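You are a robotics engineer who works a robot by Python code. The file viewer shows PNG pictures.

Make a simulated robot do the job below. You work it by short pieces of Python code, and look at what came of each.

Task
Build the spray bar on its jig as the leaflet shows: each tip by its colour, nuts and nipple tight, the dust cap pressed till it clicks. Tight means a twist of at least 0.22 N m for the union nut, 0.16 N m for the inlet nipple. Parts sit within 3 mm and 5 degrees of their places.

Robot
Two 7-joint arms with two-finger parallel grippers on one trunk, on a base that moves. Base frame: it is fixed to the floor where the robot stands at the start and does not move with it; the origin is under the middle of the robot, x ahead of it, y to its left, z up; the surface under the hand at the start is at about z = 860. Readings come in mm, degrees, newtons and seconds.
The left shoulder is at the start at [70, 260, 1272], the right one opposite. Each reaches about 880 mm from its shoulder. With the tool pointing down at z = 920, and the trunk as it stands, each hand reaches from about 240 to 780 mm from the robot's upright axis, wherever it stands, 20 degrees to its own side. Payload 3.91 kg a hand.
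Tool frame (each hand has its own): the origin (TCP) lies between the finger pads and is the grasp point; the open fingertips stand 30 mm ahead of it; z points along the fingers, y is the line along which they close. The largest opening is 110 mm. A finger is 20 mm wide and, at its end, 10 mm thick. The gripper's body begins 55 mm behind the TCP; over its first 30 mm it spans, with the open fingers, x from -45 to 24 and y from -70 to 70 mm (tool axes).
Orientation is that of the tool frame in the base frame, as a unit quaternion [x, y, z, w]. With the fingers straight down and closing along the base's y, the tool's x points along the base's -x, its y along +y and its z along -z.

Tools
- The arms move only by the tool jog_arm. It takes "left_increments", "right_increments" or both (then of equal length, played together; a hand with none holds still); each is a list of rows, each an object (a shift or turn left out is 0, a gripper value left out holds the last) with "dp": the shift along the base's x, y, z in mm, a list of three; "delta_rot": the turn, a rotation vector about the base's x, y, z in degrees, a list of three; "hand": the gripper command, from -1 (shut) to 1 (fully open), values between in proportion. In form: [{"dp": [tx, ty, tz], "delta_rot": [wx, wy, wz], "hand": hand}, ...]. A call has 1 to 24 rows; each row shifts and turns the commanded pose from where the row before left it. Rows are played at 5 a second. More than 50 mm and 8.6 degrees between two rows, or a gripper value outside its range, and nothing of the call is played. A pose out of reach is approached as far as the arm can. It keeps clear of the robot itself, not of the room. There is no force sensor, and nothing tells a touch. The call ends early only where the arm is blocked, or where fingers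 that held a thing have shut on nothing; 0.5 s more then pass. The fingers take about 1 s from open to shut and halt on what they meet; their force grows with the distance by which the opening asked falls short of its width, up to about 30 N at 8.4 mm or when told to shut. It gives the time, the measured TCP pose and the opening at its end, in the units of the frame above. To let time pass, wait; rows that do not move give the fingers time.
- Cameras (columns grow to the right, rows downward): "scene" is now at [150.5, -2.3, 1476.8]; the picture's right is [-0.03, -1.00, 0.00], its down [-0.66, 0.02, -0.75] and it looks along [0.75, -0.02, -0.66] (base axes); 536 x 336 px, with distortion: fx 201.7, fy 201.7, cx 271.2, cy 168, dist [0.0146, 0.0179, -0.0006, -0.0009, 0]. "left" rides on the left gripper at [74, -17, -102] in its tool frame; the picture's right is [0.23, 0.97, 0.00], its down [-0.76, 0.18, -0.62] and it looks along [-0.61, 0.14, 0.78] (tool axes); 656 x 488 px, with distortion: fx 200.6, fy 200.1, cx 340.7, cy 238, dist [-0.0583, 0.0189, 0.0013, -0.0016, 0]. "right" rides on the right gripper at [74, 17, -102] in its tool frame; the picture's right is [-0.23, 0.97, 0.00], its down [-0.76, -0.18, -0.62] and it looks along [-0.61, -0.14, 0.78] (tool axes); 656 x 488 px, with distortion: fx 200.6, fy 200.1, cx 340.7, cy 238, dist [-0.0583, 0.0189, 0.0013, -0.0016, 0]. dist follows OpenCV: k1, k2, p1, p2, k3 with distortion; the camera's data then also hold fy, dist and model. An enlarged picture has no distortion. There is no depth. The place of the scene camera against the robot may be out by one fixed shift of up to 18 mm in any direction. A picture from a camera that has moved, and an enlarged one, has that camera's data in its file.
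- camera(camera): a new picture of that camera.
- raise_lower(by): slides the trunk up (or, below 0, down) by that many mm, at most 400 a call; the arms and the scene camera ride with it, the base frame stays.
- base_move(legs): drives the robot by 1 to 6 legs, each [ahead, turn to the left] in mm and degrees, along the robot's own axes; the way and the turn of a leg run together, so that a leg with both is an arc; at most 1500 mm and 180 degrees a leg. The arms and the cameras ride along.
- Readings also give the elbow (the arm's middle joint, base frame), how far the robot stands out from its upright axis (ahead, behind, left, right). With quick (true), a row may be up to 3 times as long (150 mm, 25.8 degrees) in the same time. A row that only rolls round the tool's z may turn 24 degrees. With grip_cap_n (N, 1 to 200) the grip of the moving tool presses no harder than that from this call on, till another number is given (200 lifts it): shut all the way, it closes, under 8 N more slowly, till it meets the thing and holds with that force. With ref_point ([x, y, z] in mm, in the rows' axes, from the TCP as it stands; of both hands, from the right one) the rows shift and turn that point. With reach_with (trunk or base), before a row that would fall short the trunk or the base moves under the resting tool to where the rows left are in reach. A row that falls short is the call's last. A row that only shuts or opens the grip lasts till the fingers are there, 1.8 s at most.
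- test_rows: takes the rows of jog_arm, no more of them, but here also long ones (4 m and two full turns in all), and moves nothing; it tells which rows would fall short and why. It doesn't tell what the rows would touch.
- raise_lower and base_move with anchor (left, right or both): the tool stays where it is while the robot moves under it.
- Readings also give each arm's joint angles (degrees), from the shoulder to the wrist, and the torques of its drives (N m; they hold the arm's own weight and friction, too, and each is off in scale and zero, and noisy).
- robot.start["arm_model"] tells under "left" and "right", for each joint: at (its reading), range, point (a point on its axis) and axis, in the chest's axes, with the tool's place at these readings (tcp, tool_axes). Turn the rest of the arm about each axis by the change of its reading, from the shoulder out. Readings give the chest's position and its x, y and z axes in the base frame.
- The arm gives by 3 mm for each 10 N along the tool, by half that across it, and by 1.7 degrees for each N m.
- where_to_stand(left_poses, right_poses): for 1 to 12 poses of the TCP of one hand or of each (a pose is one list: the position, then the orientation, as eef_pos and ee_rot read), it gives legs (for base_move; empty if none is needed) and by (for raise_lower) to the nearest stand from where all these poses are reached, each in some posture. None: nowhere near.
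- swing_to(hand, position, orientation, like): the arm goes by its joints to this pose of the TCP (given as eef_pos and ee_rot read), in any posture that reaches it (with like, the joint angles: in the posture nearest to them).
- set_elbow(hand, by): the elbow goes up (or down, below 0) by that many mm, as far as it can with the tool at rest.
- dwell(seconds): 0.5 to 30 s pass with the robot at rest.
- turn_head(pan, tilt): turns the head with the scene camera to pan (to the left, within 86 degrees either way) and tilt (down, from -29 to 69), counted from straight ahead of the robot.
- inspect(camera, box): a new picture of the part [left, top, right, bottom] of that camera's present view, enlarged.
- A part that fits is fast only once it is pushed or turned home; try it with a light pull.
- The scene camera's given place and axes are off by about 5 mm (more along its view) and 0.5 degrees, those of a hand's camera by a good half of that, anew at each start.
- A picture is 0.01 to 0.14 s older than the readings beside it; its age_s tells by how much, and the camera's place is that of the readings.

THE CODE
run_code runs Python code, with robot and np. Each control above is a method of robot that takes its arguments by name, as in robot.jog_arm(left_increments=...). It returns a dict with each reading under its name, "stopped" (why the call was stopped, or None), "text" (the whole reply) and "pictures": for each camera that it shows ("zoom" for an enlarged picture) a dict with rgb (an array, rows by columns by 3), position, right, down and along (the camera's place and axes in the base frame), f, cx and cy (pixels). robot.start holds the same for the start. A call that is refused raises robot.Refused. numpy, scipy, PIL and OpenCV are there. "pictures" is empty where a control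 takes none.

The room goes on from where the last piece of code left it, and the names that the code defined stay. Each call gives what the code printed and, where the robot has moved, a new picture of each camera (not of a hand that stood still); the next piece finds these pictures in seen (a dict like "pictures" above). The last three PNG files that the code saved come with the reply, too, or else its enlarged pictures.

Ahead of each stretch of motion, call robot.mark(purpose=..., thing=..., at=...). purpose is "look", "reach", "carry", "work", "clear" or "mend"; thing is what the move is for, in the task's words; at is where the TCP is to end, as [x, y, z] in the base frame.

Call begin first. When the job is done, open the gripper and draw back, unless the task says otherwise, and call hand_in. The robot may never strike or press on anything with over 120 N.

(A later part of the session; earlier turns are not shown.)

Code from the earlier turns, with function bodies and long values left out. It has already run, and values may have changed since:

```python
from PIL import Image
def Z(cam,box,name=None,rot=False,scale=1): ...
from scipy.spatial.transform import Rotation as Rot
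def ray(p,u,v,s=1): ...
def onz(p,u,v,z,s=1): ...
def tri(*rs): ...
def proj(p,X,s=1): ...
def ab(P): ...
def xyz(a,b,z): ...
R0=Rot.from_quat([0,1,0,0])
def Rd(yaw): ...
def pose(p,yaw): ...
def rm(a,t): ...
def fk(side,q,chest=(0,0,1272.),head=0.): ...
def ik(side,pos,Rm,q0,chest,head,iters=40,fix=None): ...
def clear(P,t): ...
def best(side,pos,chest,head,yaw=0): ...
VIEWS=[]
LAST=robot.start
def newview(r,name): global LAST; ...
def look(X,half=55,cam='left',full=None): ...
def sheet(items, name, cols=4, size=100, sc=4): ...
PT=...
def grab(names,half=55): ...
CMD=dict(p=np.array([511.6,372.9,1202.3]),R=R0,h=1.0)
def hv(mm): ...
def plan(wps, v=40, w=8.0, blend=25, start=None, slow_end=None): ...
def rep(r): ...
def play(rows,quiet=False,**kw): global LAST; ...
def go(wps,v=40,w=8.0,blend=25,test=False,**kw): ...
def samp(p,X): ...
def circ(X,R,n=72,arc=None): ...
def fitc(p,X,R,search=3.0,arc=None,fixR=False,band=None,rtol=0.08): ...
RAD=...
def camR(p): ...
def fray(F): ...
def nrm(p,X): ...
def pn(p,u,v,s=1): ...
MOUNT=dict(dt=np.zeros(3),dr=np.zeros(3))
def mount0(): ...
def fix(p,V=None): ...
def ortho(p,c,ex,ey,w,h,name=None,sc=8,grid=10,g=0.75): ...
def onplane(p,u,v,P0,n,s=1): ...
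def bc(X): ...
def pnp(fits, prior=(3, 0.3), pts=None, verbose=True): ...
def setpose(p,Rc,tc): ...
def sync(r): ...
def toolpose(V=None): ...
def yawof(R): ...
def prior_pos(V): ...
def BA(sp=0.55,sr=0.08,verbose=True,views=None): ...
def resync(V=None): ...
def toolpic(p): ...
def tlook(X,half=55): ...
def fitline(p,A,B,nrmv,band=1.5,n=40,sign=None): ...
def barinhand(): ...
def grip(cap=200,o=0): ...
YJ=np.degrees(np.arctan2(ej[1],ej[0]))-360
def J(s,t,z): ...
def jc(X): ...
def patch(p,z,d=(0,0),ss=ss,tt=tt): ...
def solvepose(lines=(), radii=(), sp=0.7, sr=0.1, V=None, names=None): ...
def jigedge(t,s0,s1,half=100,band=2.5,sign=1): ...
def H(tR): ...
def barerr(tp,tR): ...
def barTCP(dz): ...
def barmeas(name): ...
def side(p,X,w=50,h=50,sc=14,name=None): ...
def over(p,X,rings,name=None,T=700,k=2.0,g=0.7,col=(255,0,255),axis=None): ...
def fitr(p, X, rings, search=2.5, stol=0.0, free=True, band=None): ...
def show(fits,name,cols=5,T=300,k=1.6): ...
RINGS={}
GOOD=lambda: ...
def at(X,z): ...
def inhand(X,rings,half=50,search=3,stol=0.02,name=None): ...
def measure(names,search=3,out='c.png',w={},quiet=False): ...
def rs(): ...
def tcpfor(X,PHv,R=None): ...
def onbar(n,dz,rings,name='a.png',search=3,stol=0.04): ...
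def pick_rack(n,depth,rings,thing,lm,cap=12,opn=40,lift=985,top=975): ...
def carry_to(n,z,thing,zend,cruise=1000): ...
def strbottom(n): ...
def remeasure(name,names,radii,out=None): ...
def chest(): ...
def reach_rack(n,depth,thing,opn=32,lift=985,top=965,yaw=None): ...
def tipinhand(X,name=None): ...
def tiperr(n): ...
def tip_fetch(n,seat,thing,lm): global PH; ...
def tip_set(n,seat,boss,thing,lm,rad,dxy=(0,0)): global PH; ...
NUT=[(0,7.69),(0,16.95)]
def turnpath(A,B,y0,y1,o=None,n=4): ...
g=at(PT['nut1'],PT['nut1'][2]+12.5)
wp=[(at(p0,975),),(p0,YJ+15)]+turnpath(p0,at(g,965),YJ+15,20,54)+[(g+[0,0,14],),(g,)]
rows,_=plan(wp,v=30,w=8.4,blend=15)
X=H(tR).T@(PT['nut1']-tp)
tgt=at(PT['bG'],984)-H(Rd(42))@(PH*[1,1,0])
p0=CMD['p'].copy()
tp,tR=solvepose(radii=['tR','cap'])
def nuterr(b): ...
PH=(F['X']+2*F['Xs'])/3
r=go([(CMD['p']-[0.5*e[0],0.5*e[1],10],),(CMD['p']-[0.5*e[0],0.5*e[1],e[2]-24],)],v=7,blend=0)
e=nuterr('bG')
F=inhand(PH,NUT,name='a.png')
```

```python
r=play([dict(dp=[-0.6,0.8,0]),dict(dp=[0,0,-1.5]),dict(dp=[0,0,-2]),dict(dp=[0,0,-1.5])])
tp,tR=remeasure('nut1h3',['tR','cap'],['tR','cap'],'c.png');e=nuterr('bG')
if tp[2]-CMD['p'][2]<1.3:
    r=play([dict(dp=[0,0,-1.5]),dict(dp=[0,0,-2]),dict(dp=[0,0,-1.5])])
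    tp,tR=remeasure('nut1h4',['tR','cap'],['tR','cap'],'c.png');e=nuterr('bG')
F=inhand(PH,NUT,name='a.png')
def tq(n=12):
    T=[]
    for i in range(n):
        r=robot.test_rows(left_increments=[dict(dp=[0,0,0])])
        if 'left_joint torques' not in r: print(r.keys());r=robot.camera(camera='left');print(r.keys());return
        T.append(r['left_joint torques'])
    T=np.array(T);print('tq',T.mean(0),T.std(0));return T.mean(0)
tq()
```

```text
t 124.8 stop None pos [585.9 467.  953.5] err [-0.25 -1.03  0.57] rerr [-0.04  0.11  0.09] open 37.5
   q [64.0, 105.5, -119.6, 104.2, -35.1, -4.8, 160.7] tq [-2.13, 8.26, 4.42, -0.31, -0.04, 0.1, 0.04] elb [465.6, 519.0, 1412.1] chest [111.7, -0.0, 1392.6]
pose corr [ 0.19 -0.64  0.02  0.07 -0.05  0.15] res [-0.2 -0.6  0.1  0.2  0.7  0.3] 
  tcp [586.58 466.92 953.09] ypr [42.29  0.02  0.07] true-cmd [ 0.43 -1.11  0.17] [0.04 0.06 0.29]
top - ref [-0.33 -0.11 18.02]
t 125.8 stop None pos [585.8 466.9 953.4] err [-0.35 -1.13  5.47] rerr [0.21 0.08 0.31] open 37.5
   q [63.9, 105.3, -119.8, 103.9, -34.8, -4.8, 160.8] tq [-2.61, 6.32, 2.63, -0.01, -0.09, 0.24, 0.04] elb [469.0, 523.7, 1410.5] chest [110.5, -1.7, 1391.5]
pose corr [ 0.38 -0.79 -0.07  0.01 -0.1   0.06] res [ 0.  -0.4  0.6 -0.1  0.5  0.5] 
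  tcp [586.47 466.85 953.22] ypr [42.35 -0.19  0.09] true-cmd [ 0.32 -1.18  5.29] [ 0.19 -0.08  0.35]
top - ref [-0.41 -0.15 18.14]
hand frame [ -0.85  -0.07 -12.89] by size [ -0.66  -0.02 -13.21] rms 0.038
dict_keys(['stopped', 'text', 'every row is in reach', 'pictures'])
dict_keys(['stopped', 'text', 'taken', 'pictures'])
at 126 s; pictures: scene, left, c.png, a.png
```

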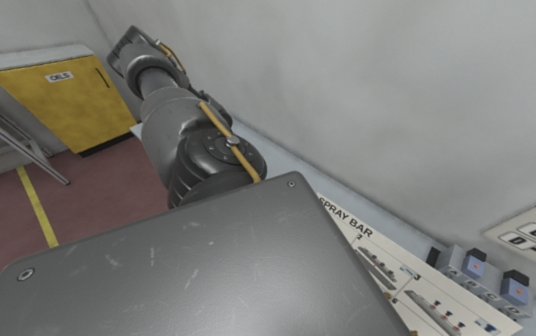

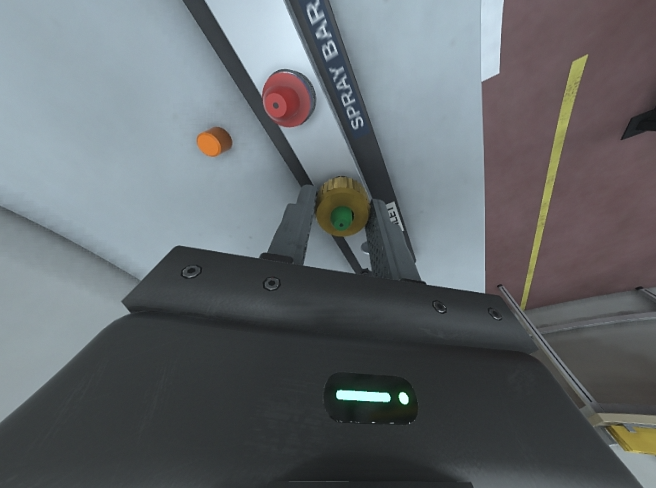

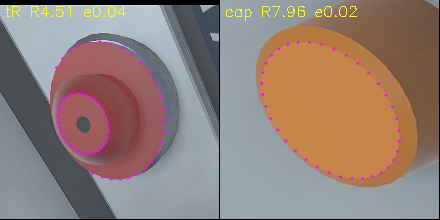

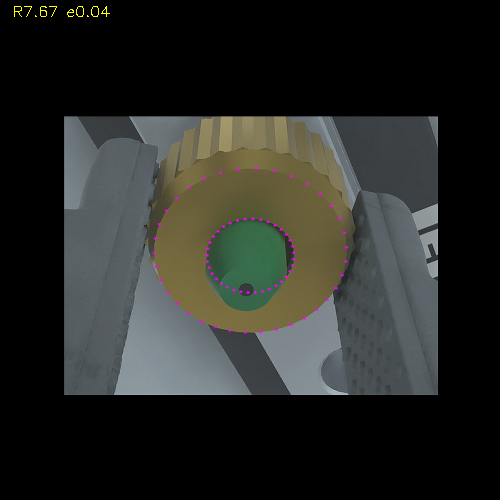

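```python
def visible(n,held=None):
    V=VIEWS[-1];tp,tR=toolpose(V);rg=RINGS.get(n,[(0,RAD[n])])
    X=np.vstack([circ(PT[n]+[0,0,x[0]],x[1]+0.5,16)[0] for x in rg]);Xh=(X-tp)@H(tR)
    c=R0.as_matrix()@MOUNT['t'];p=toolpic(V['full'])
    if (((Xh-c)@p['along'])<0.4*np.linalg.norm(Xh-c,axis=1)).any(): return False
    uv=proj(p,Xh);bad=(uv[:,0]<4)|(uv[:,0]>651)|(uv[:,1]<4)|((uv[:,1]>245+(uv[:,0]-177)*0.155)&(uv[:,0]>120)&(uv[:,0]<545))|(uv[:,1]>310)
    S=c+np.linspace(0,1,120)[:,None,None]*(Xh-c);o=V['open']/2
    bad|=((np.abs(S[...,0])<11)&(np.abs(S[...,1])>o-1)&(np.abs(S[...,1])<o+np.where(S[...,2]>-5,15,11))&(S[...,2]>-31)).any(0)
    if held is not None: bad|=((np.hypot(S[...,0]-PH[0],S[...,1]-PH[1])<held[0])&(S[...,2]<PH[2])&(S[...,2]>PH[2]-held[1])).any(0)
    return bad.mean()<0.15
LM=['cap','tR','tY','inlet','pinB','pinS','sFL','sBL','sFR','sBR']
def autopose(name,held=(19,22),out='c.png'):
    newview(LAST,name);ns=[n for n in LM if visible(n,held)];measure(ns,out=out,quiet=True);V=VIEWS[-1]
    for n in ns:
        if n in V['F'] and (V['F'][n]['rms']>0.075 or abs(V['F'][n]['sc']-1)>0.03): V['F'].pop(n)
    print(list(V['F']));return solvepose(radii=[n for n in V['F'] if n[0] in 'ctn'])
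def screw(deg,dz,step=8.0,**kw):
    n=int(np.ceil(abs(deg)/step));rows=[];R=CMD['R']
    for i in range(n):
        R2=Rot.from_euler('z',-deg/n,degrees=True)*R
        dp=(H(R)-H(R2))@(PH*[1,1,0])+[0,0,dz/n];R=R2
        rows.append(dict(dp=[float(x) for x in dp],delta_rot=[0,0,-deg/n]))
    return play(rows,**kw)
def nutring(p,X,R=18.4,dz=-2.0):
    t=np.radians(np.arange(110,250,0.25)+14);Q=X+np.stack([R*np.cos(t),R*np.sin(t),0*t+dz],1)
    return samp(p,Q).mean(-1)
def nutstate(name,b):
    tp,tR=autopose(name);F=inhand(PH,NUT,search=1.5,stol=0.01)
    e=tp+H(tR)@F['X']-PT[b];T=fitr(F['p'],F['X']+[0,0,28-e[2]],[(0,4.5),(0,1.25)],search=2.5,stol=0.01)
    # rib phase in the hand
    t=np.arange(150,240,0.25);Q=F['X']+np.stack([18.5*np.cos(np.radians(t)),18.5*np.sin(np.radians(t)),0*t-6],1);g=samp(F['p'],Q).mean(-1);g=(g-np.polyval(np.polyfit(t,g,2),t))*np.hanning(len(t))
    sp={k:(g*np.exp(-1j*np.radians(t)*k)).sum() for k in range(18,40)};k=max(sp,key=lambda k:abs(sp[k]))
    print('top-boss',e,'tip vs nut',T['X']-F['X'],'ribs',k,'phase',round(-np.degrees(np.angle(sp[28]))/28,2))
    LOG.append((name,F));im=[ortho(f['p'],f['X'],[0,1,0],[-1,0,0],56,64,sc=6,grid=100,g=0.6) for _,f in LOG[-4:]];Image.fromarray(np.hstack(im)).save('a.png');return e
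LOG=[];nutstate('n1_0','bG')
robot.mark(purpose='work',thing='union nut',at=list(at(PT['bG'],946)))
r=screw(96,1.5);e=nutstate('n1_1','bG')
```

```text
['cap', 'tR']
pose corr [ 0.37 -0.8  -0.06  0.01 -0.1   0.06] res [-0.1  0.5  0.5  0.  -0.4  0.6] 
  tcp [586.47 466.85 953.23] ypr [42.35 -0.19  0.09] true-cmd [ 0.31 -1.18  5.31] [ 0.19 -0.08  0.35]
hand frame [ -0.85  -0.07 -12.89] by size [ -0.66  -0.02 -13.2 ] rms 0.038
top-boss [-0.37 -0.15 18.16] tip vs nut [ 0.26 -0.7   9.84] ribs 24 phase -0.31
t 128.5 stop None pos [587.3 465.7 951.6] err [ 1.24 -1.02  2.17] rerr [-0.05 -0.1   0.66] open 37.5
   q [52.6, 103.9, -113.4, 104.4, -29.7, -4.1, 67.2] tq [-1.31, 9.99, 3.47, -1.03, 0.05, -0.21, -0.07] elb [479.9, 515.9, 1421.7] chest [110.8, -0.1, 1393.6]
['inlet', 'sFL', 'sBL']
pose corr [ 0.4  -0.11  0.88 -0.02  0.08  0.23] res [ 0.5  2.1  0.1 -0.4 -0.6 -1.1] 
  tcp [586.63 465.96 952.51] ypr [-53.04  -0.1   -0.07] true-cmd [ 0.57 -0.75  3.09] [-0.12 -0.    0.95]
hand frame [ -0.74  -0.07 -12.89] by size [ -0.62  -0.04 -13.08] rms 0.043
top-boss [-0.14  0.06 17.44] tip vs nut [ 0.89  0.1  10.56] ribs 29 phase -4.84
at 129 s; pictures: scene, left, c.png, a.png
```

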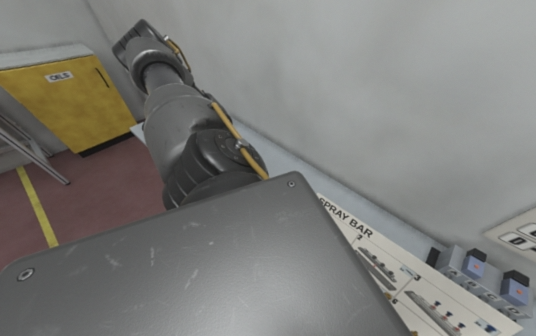

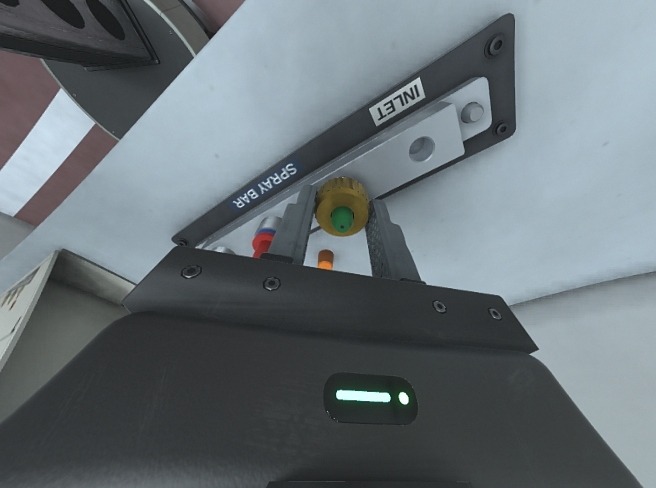

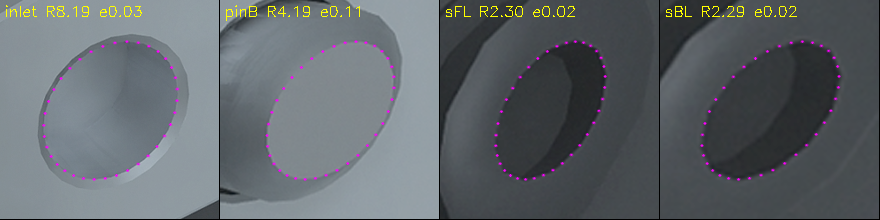

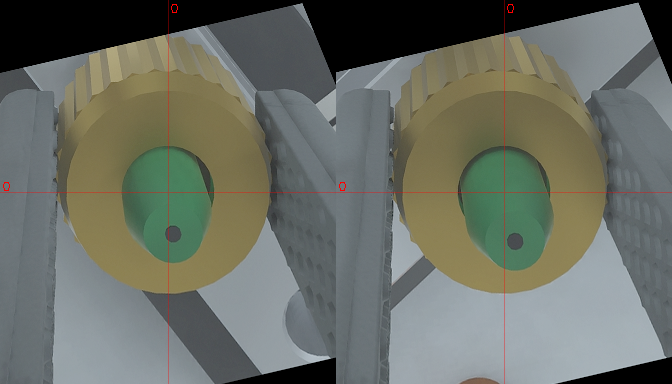

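```python
r=screw(112,-0.5);e=nutstate('n1_2','bG')
```

```text
t 131.7 stop None pos [585.4 466.2 950.2] err [ 0.74 -0.97  1.27] rerr [-0.03  0.23  0.59] open 37.5
   q [42.2, 103.1, -106.7, 104.7, -26.0, -3.4, -43.4] tq [-1.02, 11.64, 3.0, -1.62, 0.0, -0.25, -0.09] elb [491.8, 512.0, 1430.9] chest [112.1, -0.2, 1392.9]
['cap', 'inlet', 'pinB', 'sFL', 'sBL', 'sBR']
pose corr [-0.05 -0.43  0.52  0.06 -0.01  0.06] res [ 1.8  0.   0.6  1.1 -1.5 -0.9 -0.1  0.2  0.2 -0.7  1.4 -1.1  0. ] 
  tcp [585.43 466.26 951.61] ypr [-165.32   -0.09   -0.04] true-cmd [ 0.76 -0.91  2.69] [0.02 0.09 0.68]
hand frame [ -0.74  -0.06 -12.89] by size [ -0.67  -0.04 -13.  ] rms 0.04
top-boss [-0.17  0.09 16.54] tip vs nut [-0.44  0.65 11.46] ribs 29 phase 1.48
at 132 s; pictures: scene, left, c.png, a.png
```

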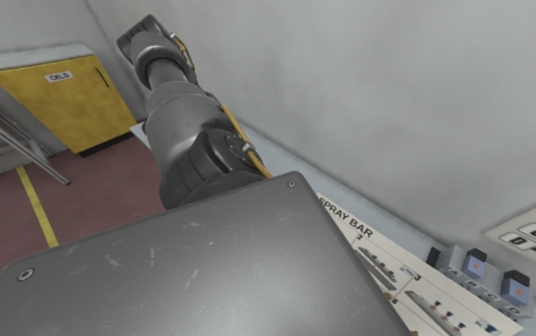

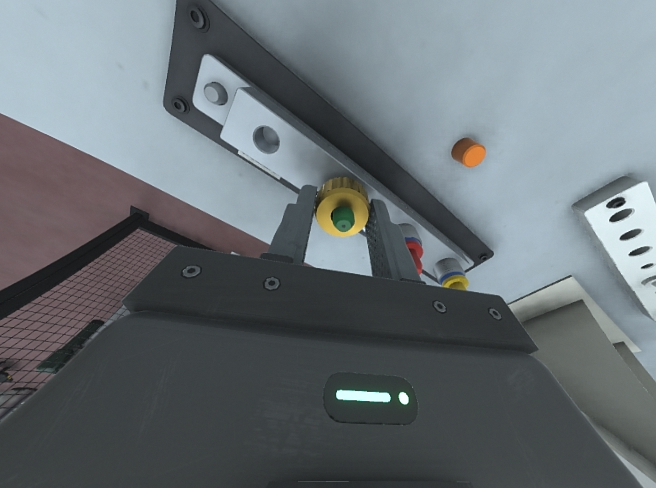

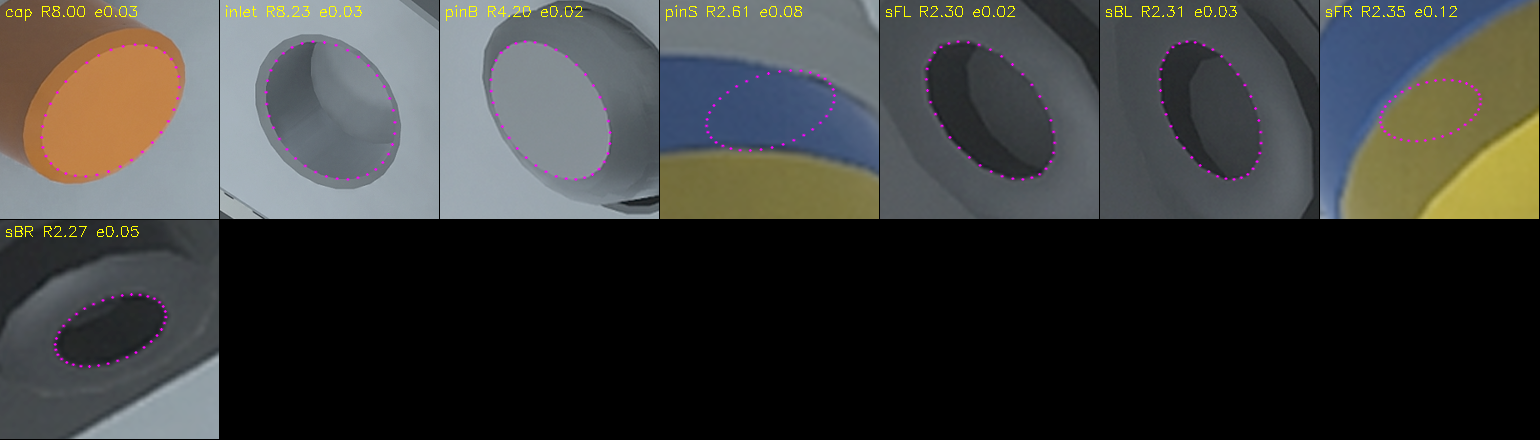

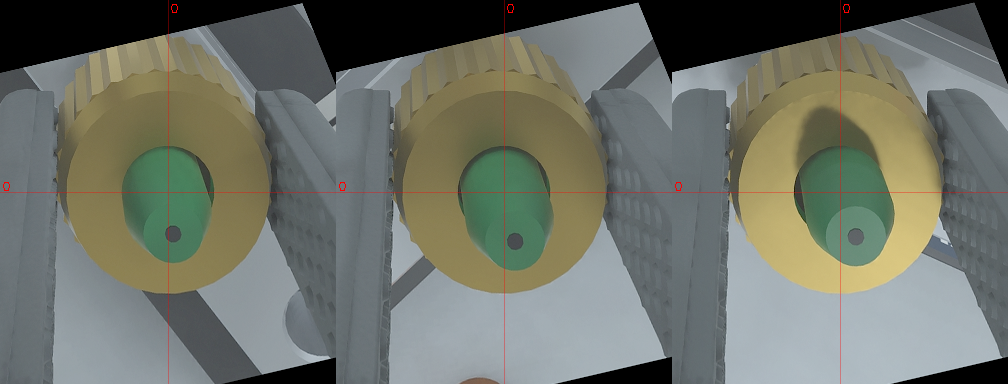

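```python
r=screw(120,-0.5);e=nutstate('n1_3','bG')
```

```text
t 135.1 stop None pos [585.7 467.7 950.8] err [-0.03 -0.57  2.37] rerr [ 0.16 -0.02  0.31] open 37.5
   q [33.9, 102.5, -101.1, 104.6, -23.1, -3.1, -162.5] tq [-0.82, 13.38, 2.96, -1.79, -0.03, -0.1, -0.04] elb [500.5, 503.1, 1430.6] chest [112.5, -0.1, 1393.1]
['cap', 'tR', 'inlet']
pose corr [ 0.44 -0.67 -0.23  0.08 -0.15  0.1 ] res [-0.4  1.3 -0.1  0.9 -0.9 -0.5 -0.7 -0.4] 
  tcp [586.22 467.09 950.89] ypr [74.42 -0.23 -0.11] true-cmd [ 0.49 -1.18  2.46] [ 0.19 -0.17  0.42]
hand frame [ -0.74  -0.05 -12.89] by size [ -0.63  -0.03 -13.07] rms 0.039
top-boss [-0.16 -0.02 15.81] tip vs nut [-0.52 -0.68 12.19] ribs 29 phase 1.59
at 135 s; pictures: scene, left, c.png, a.png
```

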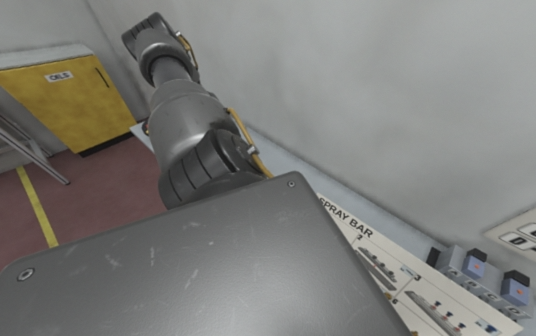

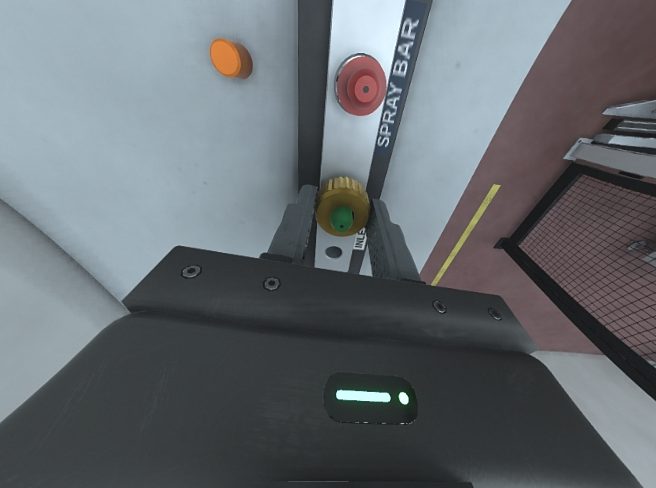

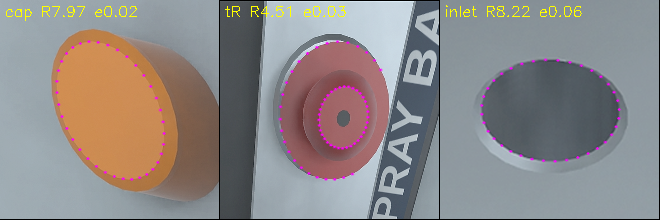

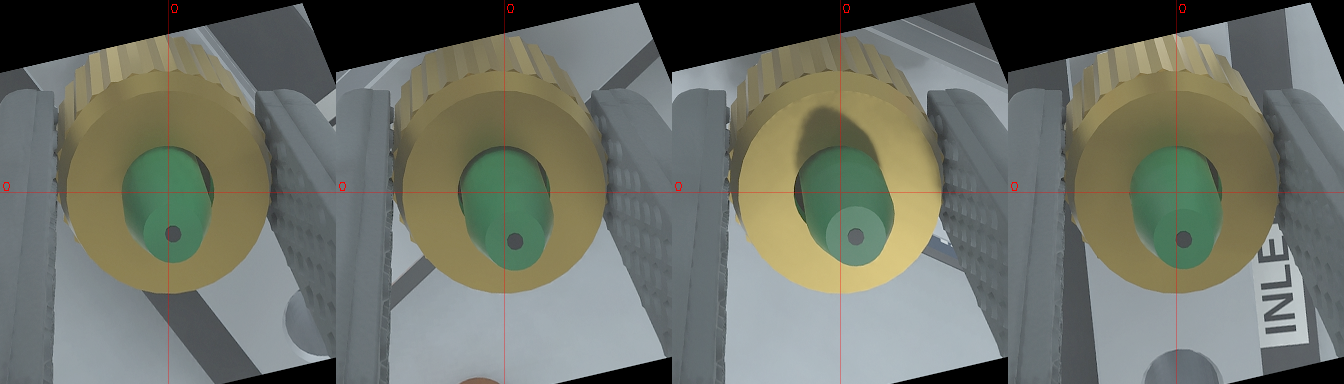

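```python
def rollrows(deg,step=23.5):
    n=int(np.ceil(abs(deg)/step))+1;w=np.ones(n);w[0]=w[-1]=0.5
    return [dict(delta_rot=[0,0,float(x)]) for x in deg*w/w.sum()]
def regrip(deg,up,cap=16,opn=50):
    # the hand ends centred on the part's axis
    c=H(CMD['R'])@(PH*[1,1,0])
    return play([dict(dp=[0,0,up]),dict(hand=hv(opn)),dict(dp=[float(c[0]),float(c[1]),0],delta_rot=[0,0,6])]+rollrows(deg-6)+[dict(hand=-1)],grip_cap_n=cap)
r=regrip(326,2.0)
F=inhand(PH*[0,0,1],NUT);PH=F['Xs'].copy()
LOG=[];e=nutstate('n1_4','bG')
```

```text
t 140.4 stop None pos [584.9 466.5 952.2] err [-0.61 -0.91  1.77] rerr [-0.04  0.11  0.5 ] open 37.2
   q [62.8, 105.3, -119.4, 104.3, -34.1, -4.8, 159.3] tq [-2.1, 8.27, 4.54, -1.29, -0.09, 0.02, 0.03] elb [467.8, 521.6, 1414.1] chest [112.4, 0.3, 1392.8]
hand frame [  0.09  -0.14 -12.89] by size [  0.49  -0.04 -13.53] rms 0.04
['cap', 'tR']
pose corr [ 0.43 -0.59 -0.03  0.06 -0.09  0.13] res [ 0.1  0.7  0.1 -0.1 -0.6  0.8] 
  tcp [585.44 466.1  952.14] ypr [40.66  0.01 -0.02] true-cmd [-0.08 -1.32  1.72] [-0.02 -0.01  0.66]
hand frame [  0.48  -0.04 -13.53] by size [  0.51  -0.03 -13.58] rms 0.046
top-boss [-0.44 -0.05 16.43] tip vs nut [ 0.29 -0.71 11.57] ribs 23 phase -3.03
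at 140 s; pictures: scene, left, c.png, a.png
```

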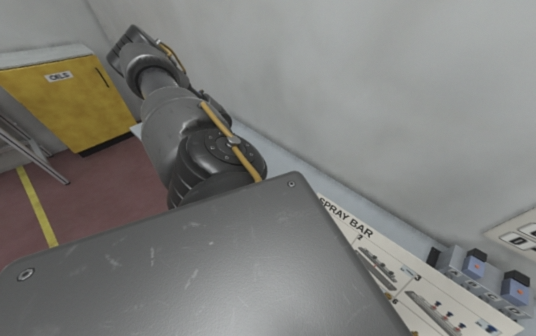

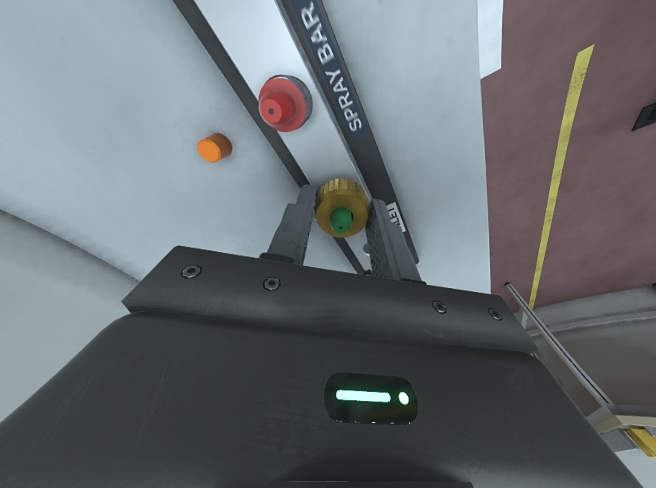

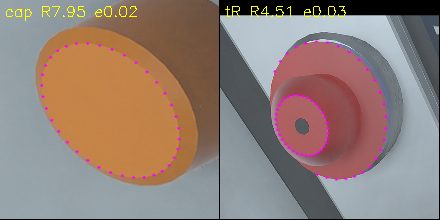

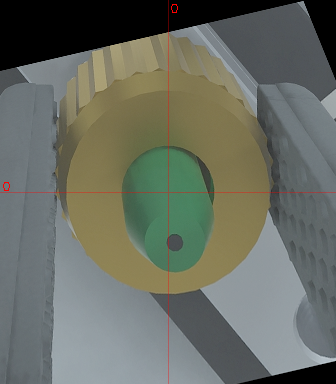

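```python
for k in range(3):
    r=screw(108,-0.8);e=nutstate('n1_%d'%(5+k),'bG')
    if abs(r['left_joint torques'][6])>0.2: break
```

```text
t 143.6 stop None pos [586.3 467.3 950.4] err [ 0.53 -0.86  0.77] rerr [0.13 0.19 0.33] open 37.2
   q [50.9, 103.8, -112.0, 104.4, -29.6, -3.9, 53.1] tq [-0.88, 9.98, 4.1, -1.51, 0.13, -0.3, -0.1] elb [485.6, 514.0, 1419.9] chest [112.1, -1.0, 1390.9]
['inlet', 'pinB', 'sBL']
pose corr [-0.26 -0.54  1.04  0.    0.03  0.06] res [-0.4  0.8  0.8 -0.1 -0.4 -0.6] 
  tcp [585.84 467.08 951.65] ypr [-67.56   0.13  -0.19] true-cmd [ 0.07 -1.09  2.03] [0.05 0.22 0.44]
hand frame [  0.48  -0.06 -13.53] by size [  0.5   -0.05 -13.55] rms 0.036
top-boss [-0.35  0.2  15.94] tip vs nut [ 1.06  0.3  12.06] ribs 21 phase -6.33
t 146.9 stop None pos [586.9 466.6 950.2] err [ 0.5  -1.09  1.37] rerr [ 0.12 -0.11  0.36] open 37.2
   q [43.5, 102.8, -107.6, 104.3, -26.2, -3.7, -53.7] tq [-0.77, 12.06, 3.58, -1.65, 0.09, -0.36, -0.06] elb [491.9, 511.6, 1425.7] chest [112.4, -0.4, 1393.6]
['cap', 'inlet', 'pinB', 'sFL', 'sBL', 'sBR']
pose corr [-0.22 -0.29  0.08  0.15 -0.07  0.13] res [ 1.  -0.9 -0.1  0.3  1.6 -0.8 -1.   0.3 -0.5 -0.1  1.1 -0.8 -0.1] 
  tcp [586.84 466.39 950.48] ypr [-175.48    0.15   -0.19] true-cmd [ 0.44 -1.3   1.65] [ 0.2  -0.13  0.52]
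hand frame [  0.47  -0.04 -13.53] by size [  0.49  -0.04 -13.56] rms 0.032
top-boss [ 0.13  0.02 14.76] tip vs nut [-0.51  0.56 13.24] ribs 28 phase -1.39
t 150.0 stop None pos [585.2 466.3 949.4] err [-0.55 -0.93  1.37] rerr [-0.09 -0.07  0.6 ] open 37.2
   q [30.7, 102.3, -99.0, 104.5, -21.9, -2.8, -159.8] tq [-0.24, 12.89, 2.95, -1.22, 0.13, -0.22, -0.1] elb [505.7, 500.9, 1433.9] chest [111.0, -0.3, 1391.8]
['cap', 'tR', 'inlet']
pose corr [-0.07 -0.58 -0.27  0.05 -0.15  0.22] res [-0.7  1.3  0.4  1.  -0.8 -0.2 -0.3 -0.5] 
  tcp [585.89 465.87 949.85] ypr [76.89 -0.03 -0.24] true-cmd [ 0.13 -1.36  1.83] [-0.03 -0.24  0.89]
hand frame [  0.49  -0.04 -13.53] by size [  0.52  -0.03 -13.59] rms 0.04
top-boss [-0.18 -0.09 14.14] tip vs nut [-0.51 -0.66 13.86] ribs 29 phase -0.94
at 150 s; pictures: scene, left, c.png, a.png
```

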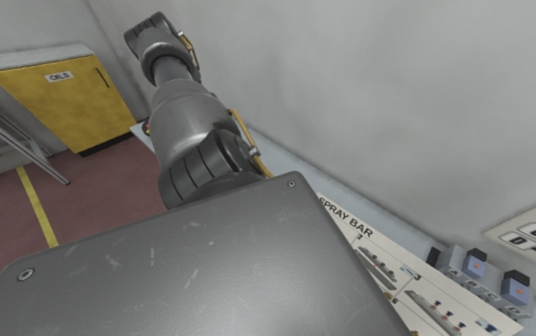

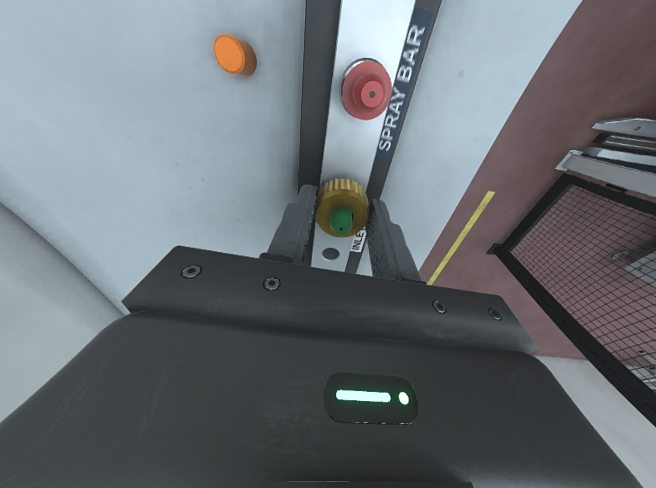

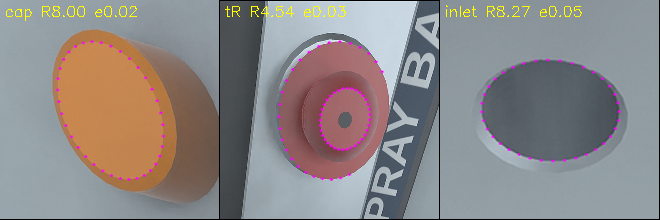

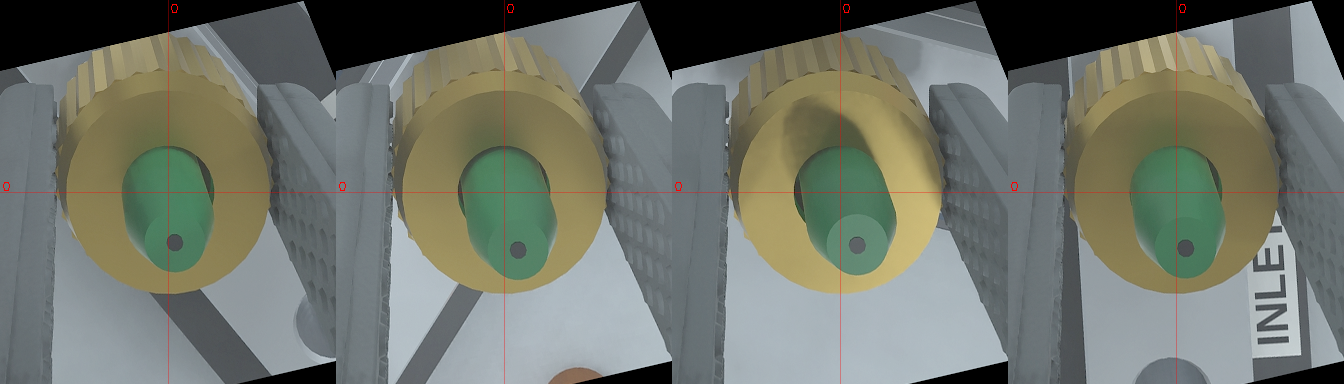

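```python
def regrip(deg,up,cap=16,opn=50):
    c=H(CMD['R'])@(PH*[1,1,0])
    return play([dict(hand=hv(opn)),dict(dp=[float(c[0]),float(c[1]),up],delta_rot=[0,0,6])]+rollrows(deg-6)+[dict(hand=-1)],grip_cap_n=cap)
def spin(deg,dz,step=23.5,**kw):
    return play([dict(dp=[0,0,dz],delta_rot=[0,0,-6])]+rollrows(-(deg-6),step),**kw)
r=regrip(324,0.0)
F=inhand(PH*[0,0,1],NUT);PH=F['Xs'].copy()
LOG=[];e=nutstate('n1_8','bG')
for k in range(3):
    r=spin(108,-0.7);e=nutstate('n1_%d'%(9+k),'bG')
    if abs(r['left_joint torques'][6])>0.22: break
```

```text
t 155.4 stop None pos [586.9 467.4 946.6] err [ 0.99 -0.3  -1.43] rerr [ 0.15 -0.07  0.5 ] open 37.2
   q [63.7, 104.7, -120.7, 103.7, -33.7, -5.0, 159.3] tq [-2.04, 7.95, 3.74, -0.34, -0.01, 0.23, -0.02] elb [467.9, 524.8, 1406.5] chest [112.2, 0.5, 1393.0]
hand frame [  0.56   0.34 -13.53] by size [ -0.85   0.   -11.27] rms 0.035
['cap', 'tR']
pose corr [-0.03 -0.74  0.71  0.06 -0.1   0.15] res [ 0.1  0.8  0.1 -0.1 -0.7  0. ] 
  tcp [586.76 466.84 947.65] ypr [40.63 -0.17  0.07] true-cmd [ 0.85 -0.86 -0.38] [ 0.16 -0.09  0.63]
hand frame [ -0.86  -0.   -11.27] by size [ -0.84   0.   -11.31] rms 0.036
top-boss [-0.14 -0.11 14.19] tip vs nut [ 0.01 -0.69 13.81] ribs 24 phase -2.89
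t 157.3 stop None pos [586.1 465.8 946.7] err [ 0.19 -1.9  -0.63] rerr [-0.13 -0.19  0.43] open 37.2
   q [51.8, 103.3, -113.7, 104.0, -28.4, -4.0, 53.1] tq [-2.32, 11.01, 2.45, -1.21, -0.34, -0.27, -0.12] elb [483.5, 514.5, 1418.1] chest [112.4, -1.2, 1392.6]
['inlet', 'pinB', 'sBL']
pose corr [-0.29 -0.26  0.42 -0.01  0.05  0.08] res [ 0.   0.8  0.3 -0.3 -0.4 -0.4] 
  tcp [586.33 465.86 947.31] ypr [-67.43  -0.22   0.  ] true-cmd [ 0.42 -1.83 -0.02] [-0.2  -0.09  0.57]
hand frame [ -0.79  -0.01 -11.27] by size [ -0.69   0.02 -11.42] rms 0.042
top-boss [-0.23  0.13 13.85] tip vs nut [ 0.9   0.29 14.15] ribs 22 phase -6.18
t 159.3 stop None pos [586.3 465.9 947.5] err [ 0.39 -1.8   0.87] rerr [-0.    0.11  0.36] open 37.2
   q [41.8, 102.5, -106.9, 104.2, -25.4, -3.4, -53.5] tq [0.06, 13.3, 3.73, -2.81, 0.34, -0.54, -0.14] elb [494.8, 508.2, 1422.3] chest [112.7, 0.3, 1390.9]
['cap', 'inlet', 'pinB', 'sFL', 'sBL', 'sBR']
pose corr [-0.76 -0.08  0.01  0.04 -0.05  0.02] res [ 1.1 -0.9 -0.1 -0.2  2.2 -0.7 -1.   0.4 -0.7  0.2  1.  -0.9  0. ] 
  tcp [585.67 466.26 946.34] ypr [-175.58   -0.11   -0.08] true-cmd [-0.24 -1.43 -0.29] [0.07 0.12 0.42]
hand frame [ -0.79  -0.01 -11.27] by size [ -0.74   0.   -11.34] rms 0.038
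top-boss [ 0.16 -0.07 12.88] tip vs nut [-0.49  0.54 15.12] ribs 29 phase -1.3
t 161.1 stop None pos [587.2 468.  946.2] err [1.29 0.3  0.27] rerr [ 0.16 -0.02  0.35] open 37.2
   q [34.2, 101.6, -102.0, 103.9, -22.5, -3.4, -160.4] tq [-1.23, 13.32, 2.4, -0.57, -0.26, 0.32, -0.09] elb [504.1, 502.8, 1427.7] chest [113.3, -0.4, 1393.6]
['cap', 'tR', 'inlet']
pose corr [-0.55 -0.56 -0.09  0.09 -0.11  0.27] res [-0.6  1.3  0.6  1.  -0.8 -0.  -0.3 -0.3] 
  tcp [586.25 467.07 945.74] ypr [76.71 -0.24 -0.14] true-cmd [ 0.34 -0.62 -0.18] [ 0.2  -0.19  0.71]
hand frame [ -0.78  -0.02 -11.27] by size [ -0.72  -0.   -11.38] rms 0.039
top-boss [-0.14 -0.08 12.28] tip vs nut [-0.45 -0.6  15.72] ribs 29 phase -0.36
at 161 s; pictures: scene, left, c.png, a.png
```

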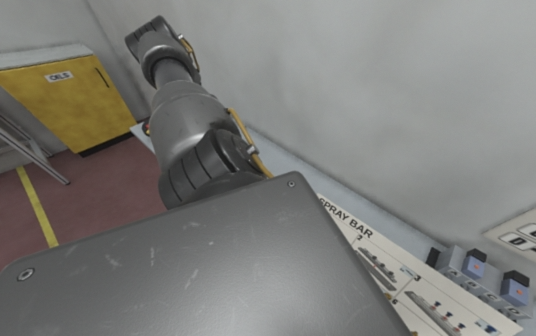

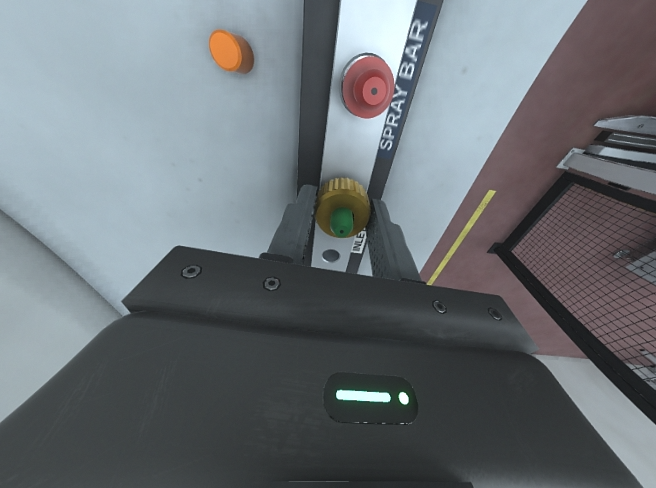

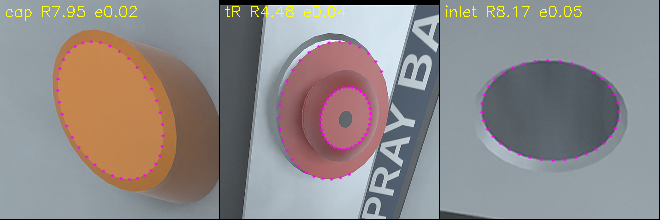

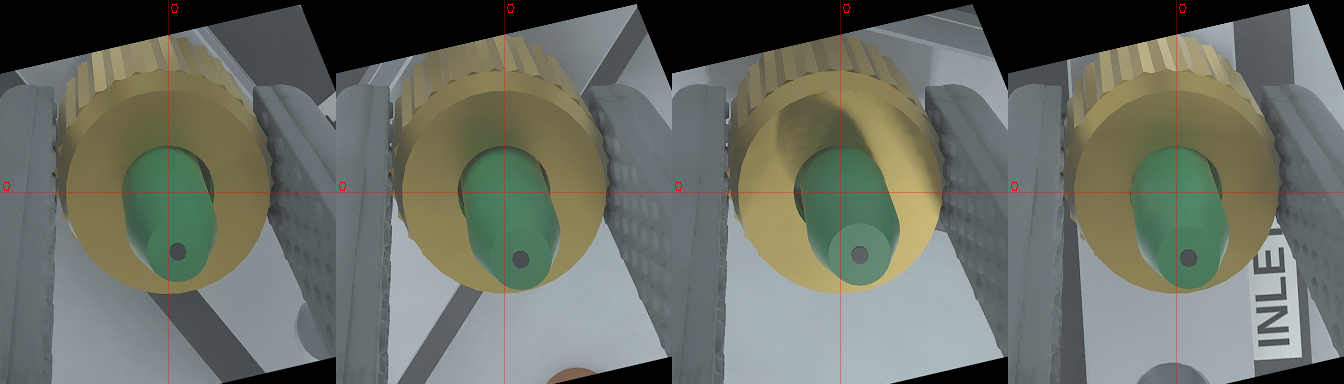

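```python
r=regrip(324,0.8)
F=inhand(PH*[0,0,1],NUT);PH=F['Xs'].copy()
LOG=[];e=nutstate('n1_12','bG')
for k in range(4):
    r=spin(80,-0.5,step=16);e=nutstate('n1_%d'%(13+k),'bG')
    if abs(r['left_joint torques'][6])>0.22: break
```

```text
t 166.2 stop None pos [585.7 466.8 944.6] err [-0.01 -0.07 -2.13] rerr [0.22 0.08 0.5 ] open 37.3
   q [64.5, 104.2, -122.1, 103.3, -33.1, -5.3, 159.4] tq [-1.6, 7.75, 4.1, -1.39, 0.13, -0.02, -0.04] elb [472.3, 521.3, 1408.7] chest [111.7, 1.1, 1394.8]
hand frame [  0.37   0.02 -11.27] by size [  0.4    0.03 -11.32] rms 0.04
['cap', 'tR']
pose corr [ 0.01 -1.31  0.62  0.06 -0.11  0.17] res [ 0.1  0.9  0.  -0.2 -0.8  0.1] 
  tcp [585.83 466.02 945.82] ypr [40.75 -0.26  0.12] true-cmd [ 0.12 -0.86 -0.91] [ 0.25 -0.12  0.75]
hand frame [  0.43  -0.   -11.32] by size [  0.46   0.   -11.37] rms 0.035
top-boss [-0.09 -0.08 12.32] tip vs nut [-0.   -0.59 15.68] ribs 24 phase -2.47
t 167.9 stop None pos [585.7 467.3 944.2] err [-0.01  0.43 -2.03] rerr [ 0.07 -0.15  0.23] open 37.1
   q [54.1, 103.2, -115.4, 103.9, -29.1, -4.6, 80.8] tq [0.43, 9.93, 5.14, -1.27, 0.52, -0.07, -0.07] elb [483.2, 514.8, 1417.8] chest [111.0, 0.6, 1392.9]
['inlet', 'pinB', 'sFL', 'sBL', 'sFR']
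pose corr [ 0.42 -0.66  0.37 -0.   -0.02  0.18] res [-0.8  0.3  0.5  0.1 -0.   0.2  0.2 -0.6  0.1  0.2] 
  tcp [586.01 466.76 945.07] ypr [-39.52  -0.04   0.13] true-cmd [ 0.3  -0.12 -1.16] [ 0.08 -0.11  0.48]
hand frame [  0.42  -0.   -11.32] by size [  0.45   0.   -11.37] rms 0.035
top-boss [ 0.09  0.08 11.56] tip vs nut [ 0.34 -0.14 16.44] ribs 26 phase -6.08
t 169.7 stop None pos [585.5 466.6 944.3] err [-0.21 -0.27 -1.43] rerr [-0.11  0.2   0.77] open 37.1
   q [46.2, 102.4, -110.1, 103.8, -26.6, -3.6, 2.4] tq [0.24, 11.97, 4.43, -1.82, 0.21, -0.3, -0.44] elb [490.9, 508.1, 1422.6] chest [112.9, 0.3, 1392.7]
['cap', 'inlet']
pose corr [-0.12 -1.81 -0.42  0.    0.    0.39] res [ 0.4 -0.6 -1.8 -0.2  0.7] 
  tcp [586.03 464.63 944.51] ypr [-118.82   -0.2    -0.09] true-cmd [ 0.32 -2.24 -1.22] [-0.12  0.18  1.18]
hand frame [ -1.01  -0.07 -11.32] by size [ -0.83  -0.03 -11.61] rms 0.037
top-boss [ 0.15 -0.89 11.  ] tip vs nut [-0.41  0.39 17.  ] ribs 24 phase -0.6
at 170 s; pictures: scene, left, c.png, a.png
```

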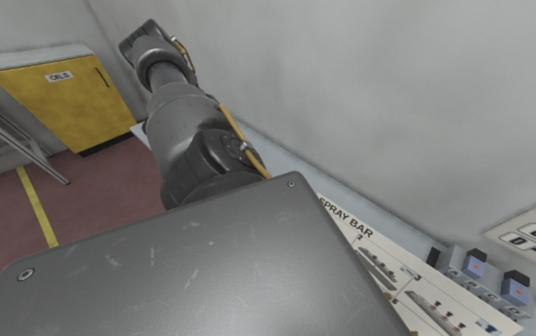

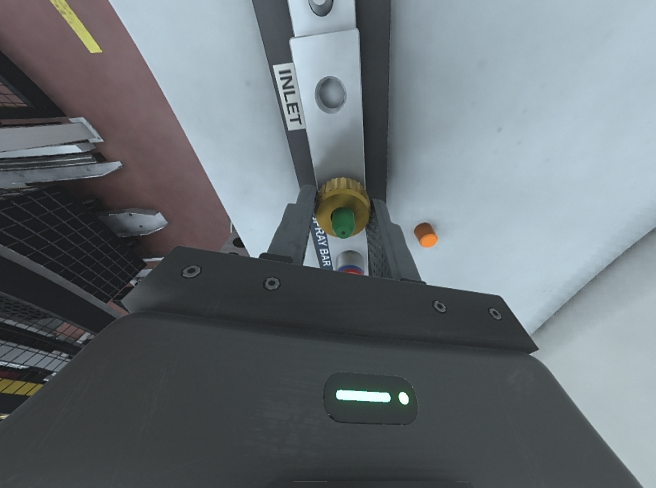

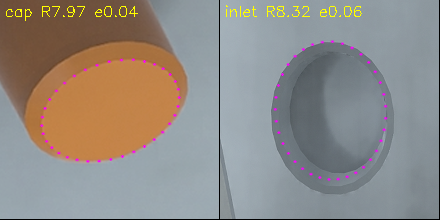

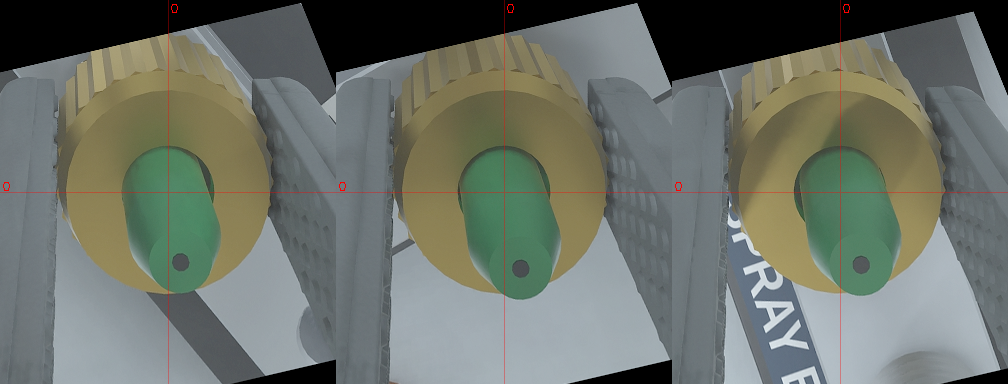

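```python
r=play([dict(delta_rot=[0,0,-4])]*3)
print([robot.dwell(seconds=0.5)['left_joint torques'][6] for i in range(2)])
e=nutstate('n1_15','bG')
```

```text
t 170.8 stop None pos [585.5 466.9 944.2] err [-0.21  0.03 -1.53] rerr [ 0.15 -0.06  0.57] open 37.1
   q [44.6, 102.3, -109.0, 104.0, -26.1, -4.0, -9.5] tq [0.19, 11.65, 4.34, -1.11, 0.34, -0.26, -0.34] elb [492.5, 511.8, 1423.2] chest [113.0, 0.8, 1392.7]
[-0.21, -0.18]
['cap', 'inlet']
pose corr [-0.06 -0.95  0.43 -0.05 -0.01  0.08] res [ 0.2 -0.1 -0.2 -0.1  0.2] 
  tcp [585.91 466.   945.25] ypr [-131.28    0.06   -0.06] true-cmd [ 0.2  -0.88 -0.47] [0.08 0.   0.72]
hand frame [ -0.62  -0.11 -11.32] by size [ -0.56  -0.09 -11.42] rms 0.034
top-boss [-0.03  0.13 11.75] tip vs nut [-0.05  0.56 16.25] ribs 26 phase -1.31
at 172 s; pictures: scene, left, c.png, a.png
```

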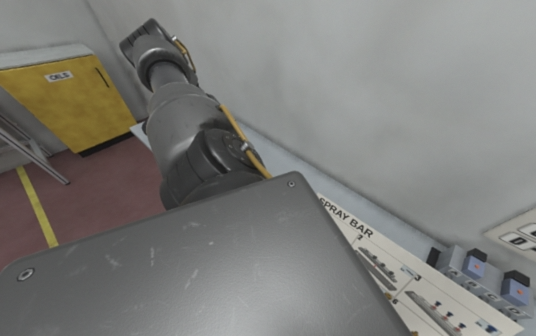

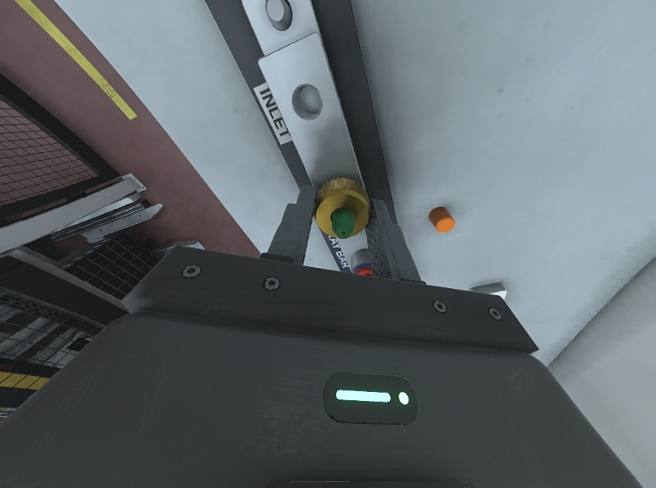

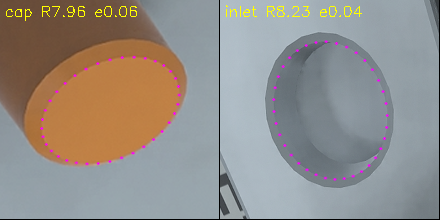

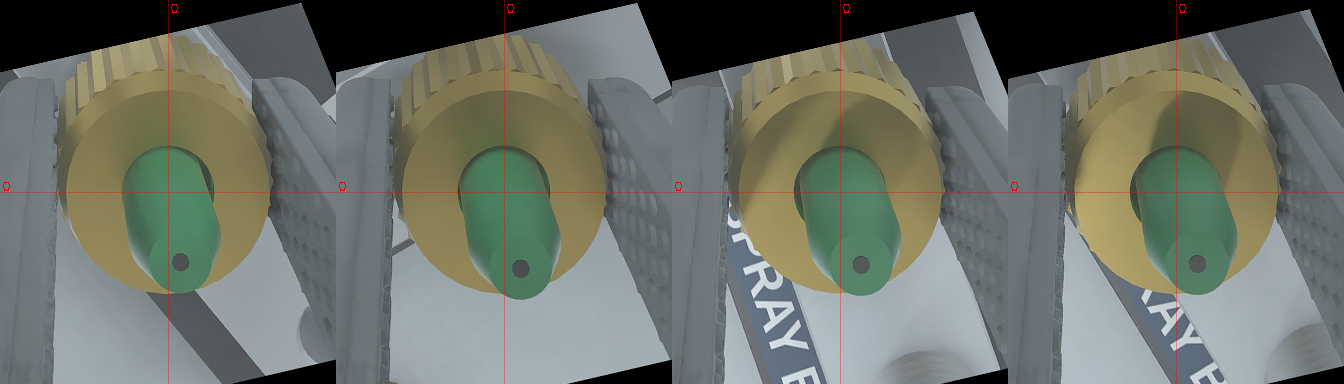

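```python
robot.mark(purpose='clear',thing='union nut',at=list(at(PT['bG'],1000)))
play([dict(hand=hv(54))],quiet=True)
PT['nG']=PT['bG']+[0,0,11.8];RINGS['nG']=[(0,16.95,[(-140,140)])];RAD['nG']=16.95
g=at(PT['nut2'],PT['nut2'][2]+13)
robot.mark(purpose='reach',thing='union nut',at=list(g))
p0=CMD['p'].copy()
wp=[(at(p0,1002),),(xyz(690,335,1000),-105),(at(g,962),-75),(at(g,925),)]
go(wp,v=40,test=True)
r=go(wp,v=40,blend=22)
newview(r,'nut2g');measure(['nut2'],search=5);tp,tR=toolpose();F=VIEWS[-1]['F']['nut2'];print('in hand',H(tR).T@(F['X']-tp),H(tR).T@(F['Xs']-tp),tp-CMD['p'])
t,R,P,A=fk('left',LAST['left_joint angles'],*chest());print('clear',clear(P,t))
```

```text
23 every row is in reach
t 177.7 stop None pos [ 662.  -203.7  921.1] err [-0.83  0.35 -3.9 ] rerr [-0.09  0.07  0.37] open 54.6
   q [73.3, 11.7, -102.8, 63.2, -68.1, -7.4, 101.7] tq [32.24, 0.46, 6.06, -0.59, 0.06, -0.16, -0.07] elb [638.1, 10.0, 1275.8] chest [111.9, 0.3, 1392.7]
{'nut2': array([-0.56, -2.96])}
in hand [  2.87  -1.38 -41.58] [  2.39  -1.48 -40.65] [ 0.04  0.27 -1.55]
clear 136.13439499844358
at 178 s; pictures: scene, left, c.png
```

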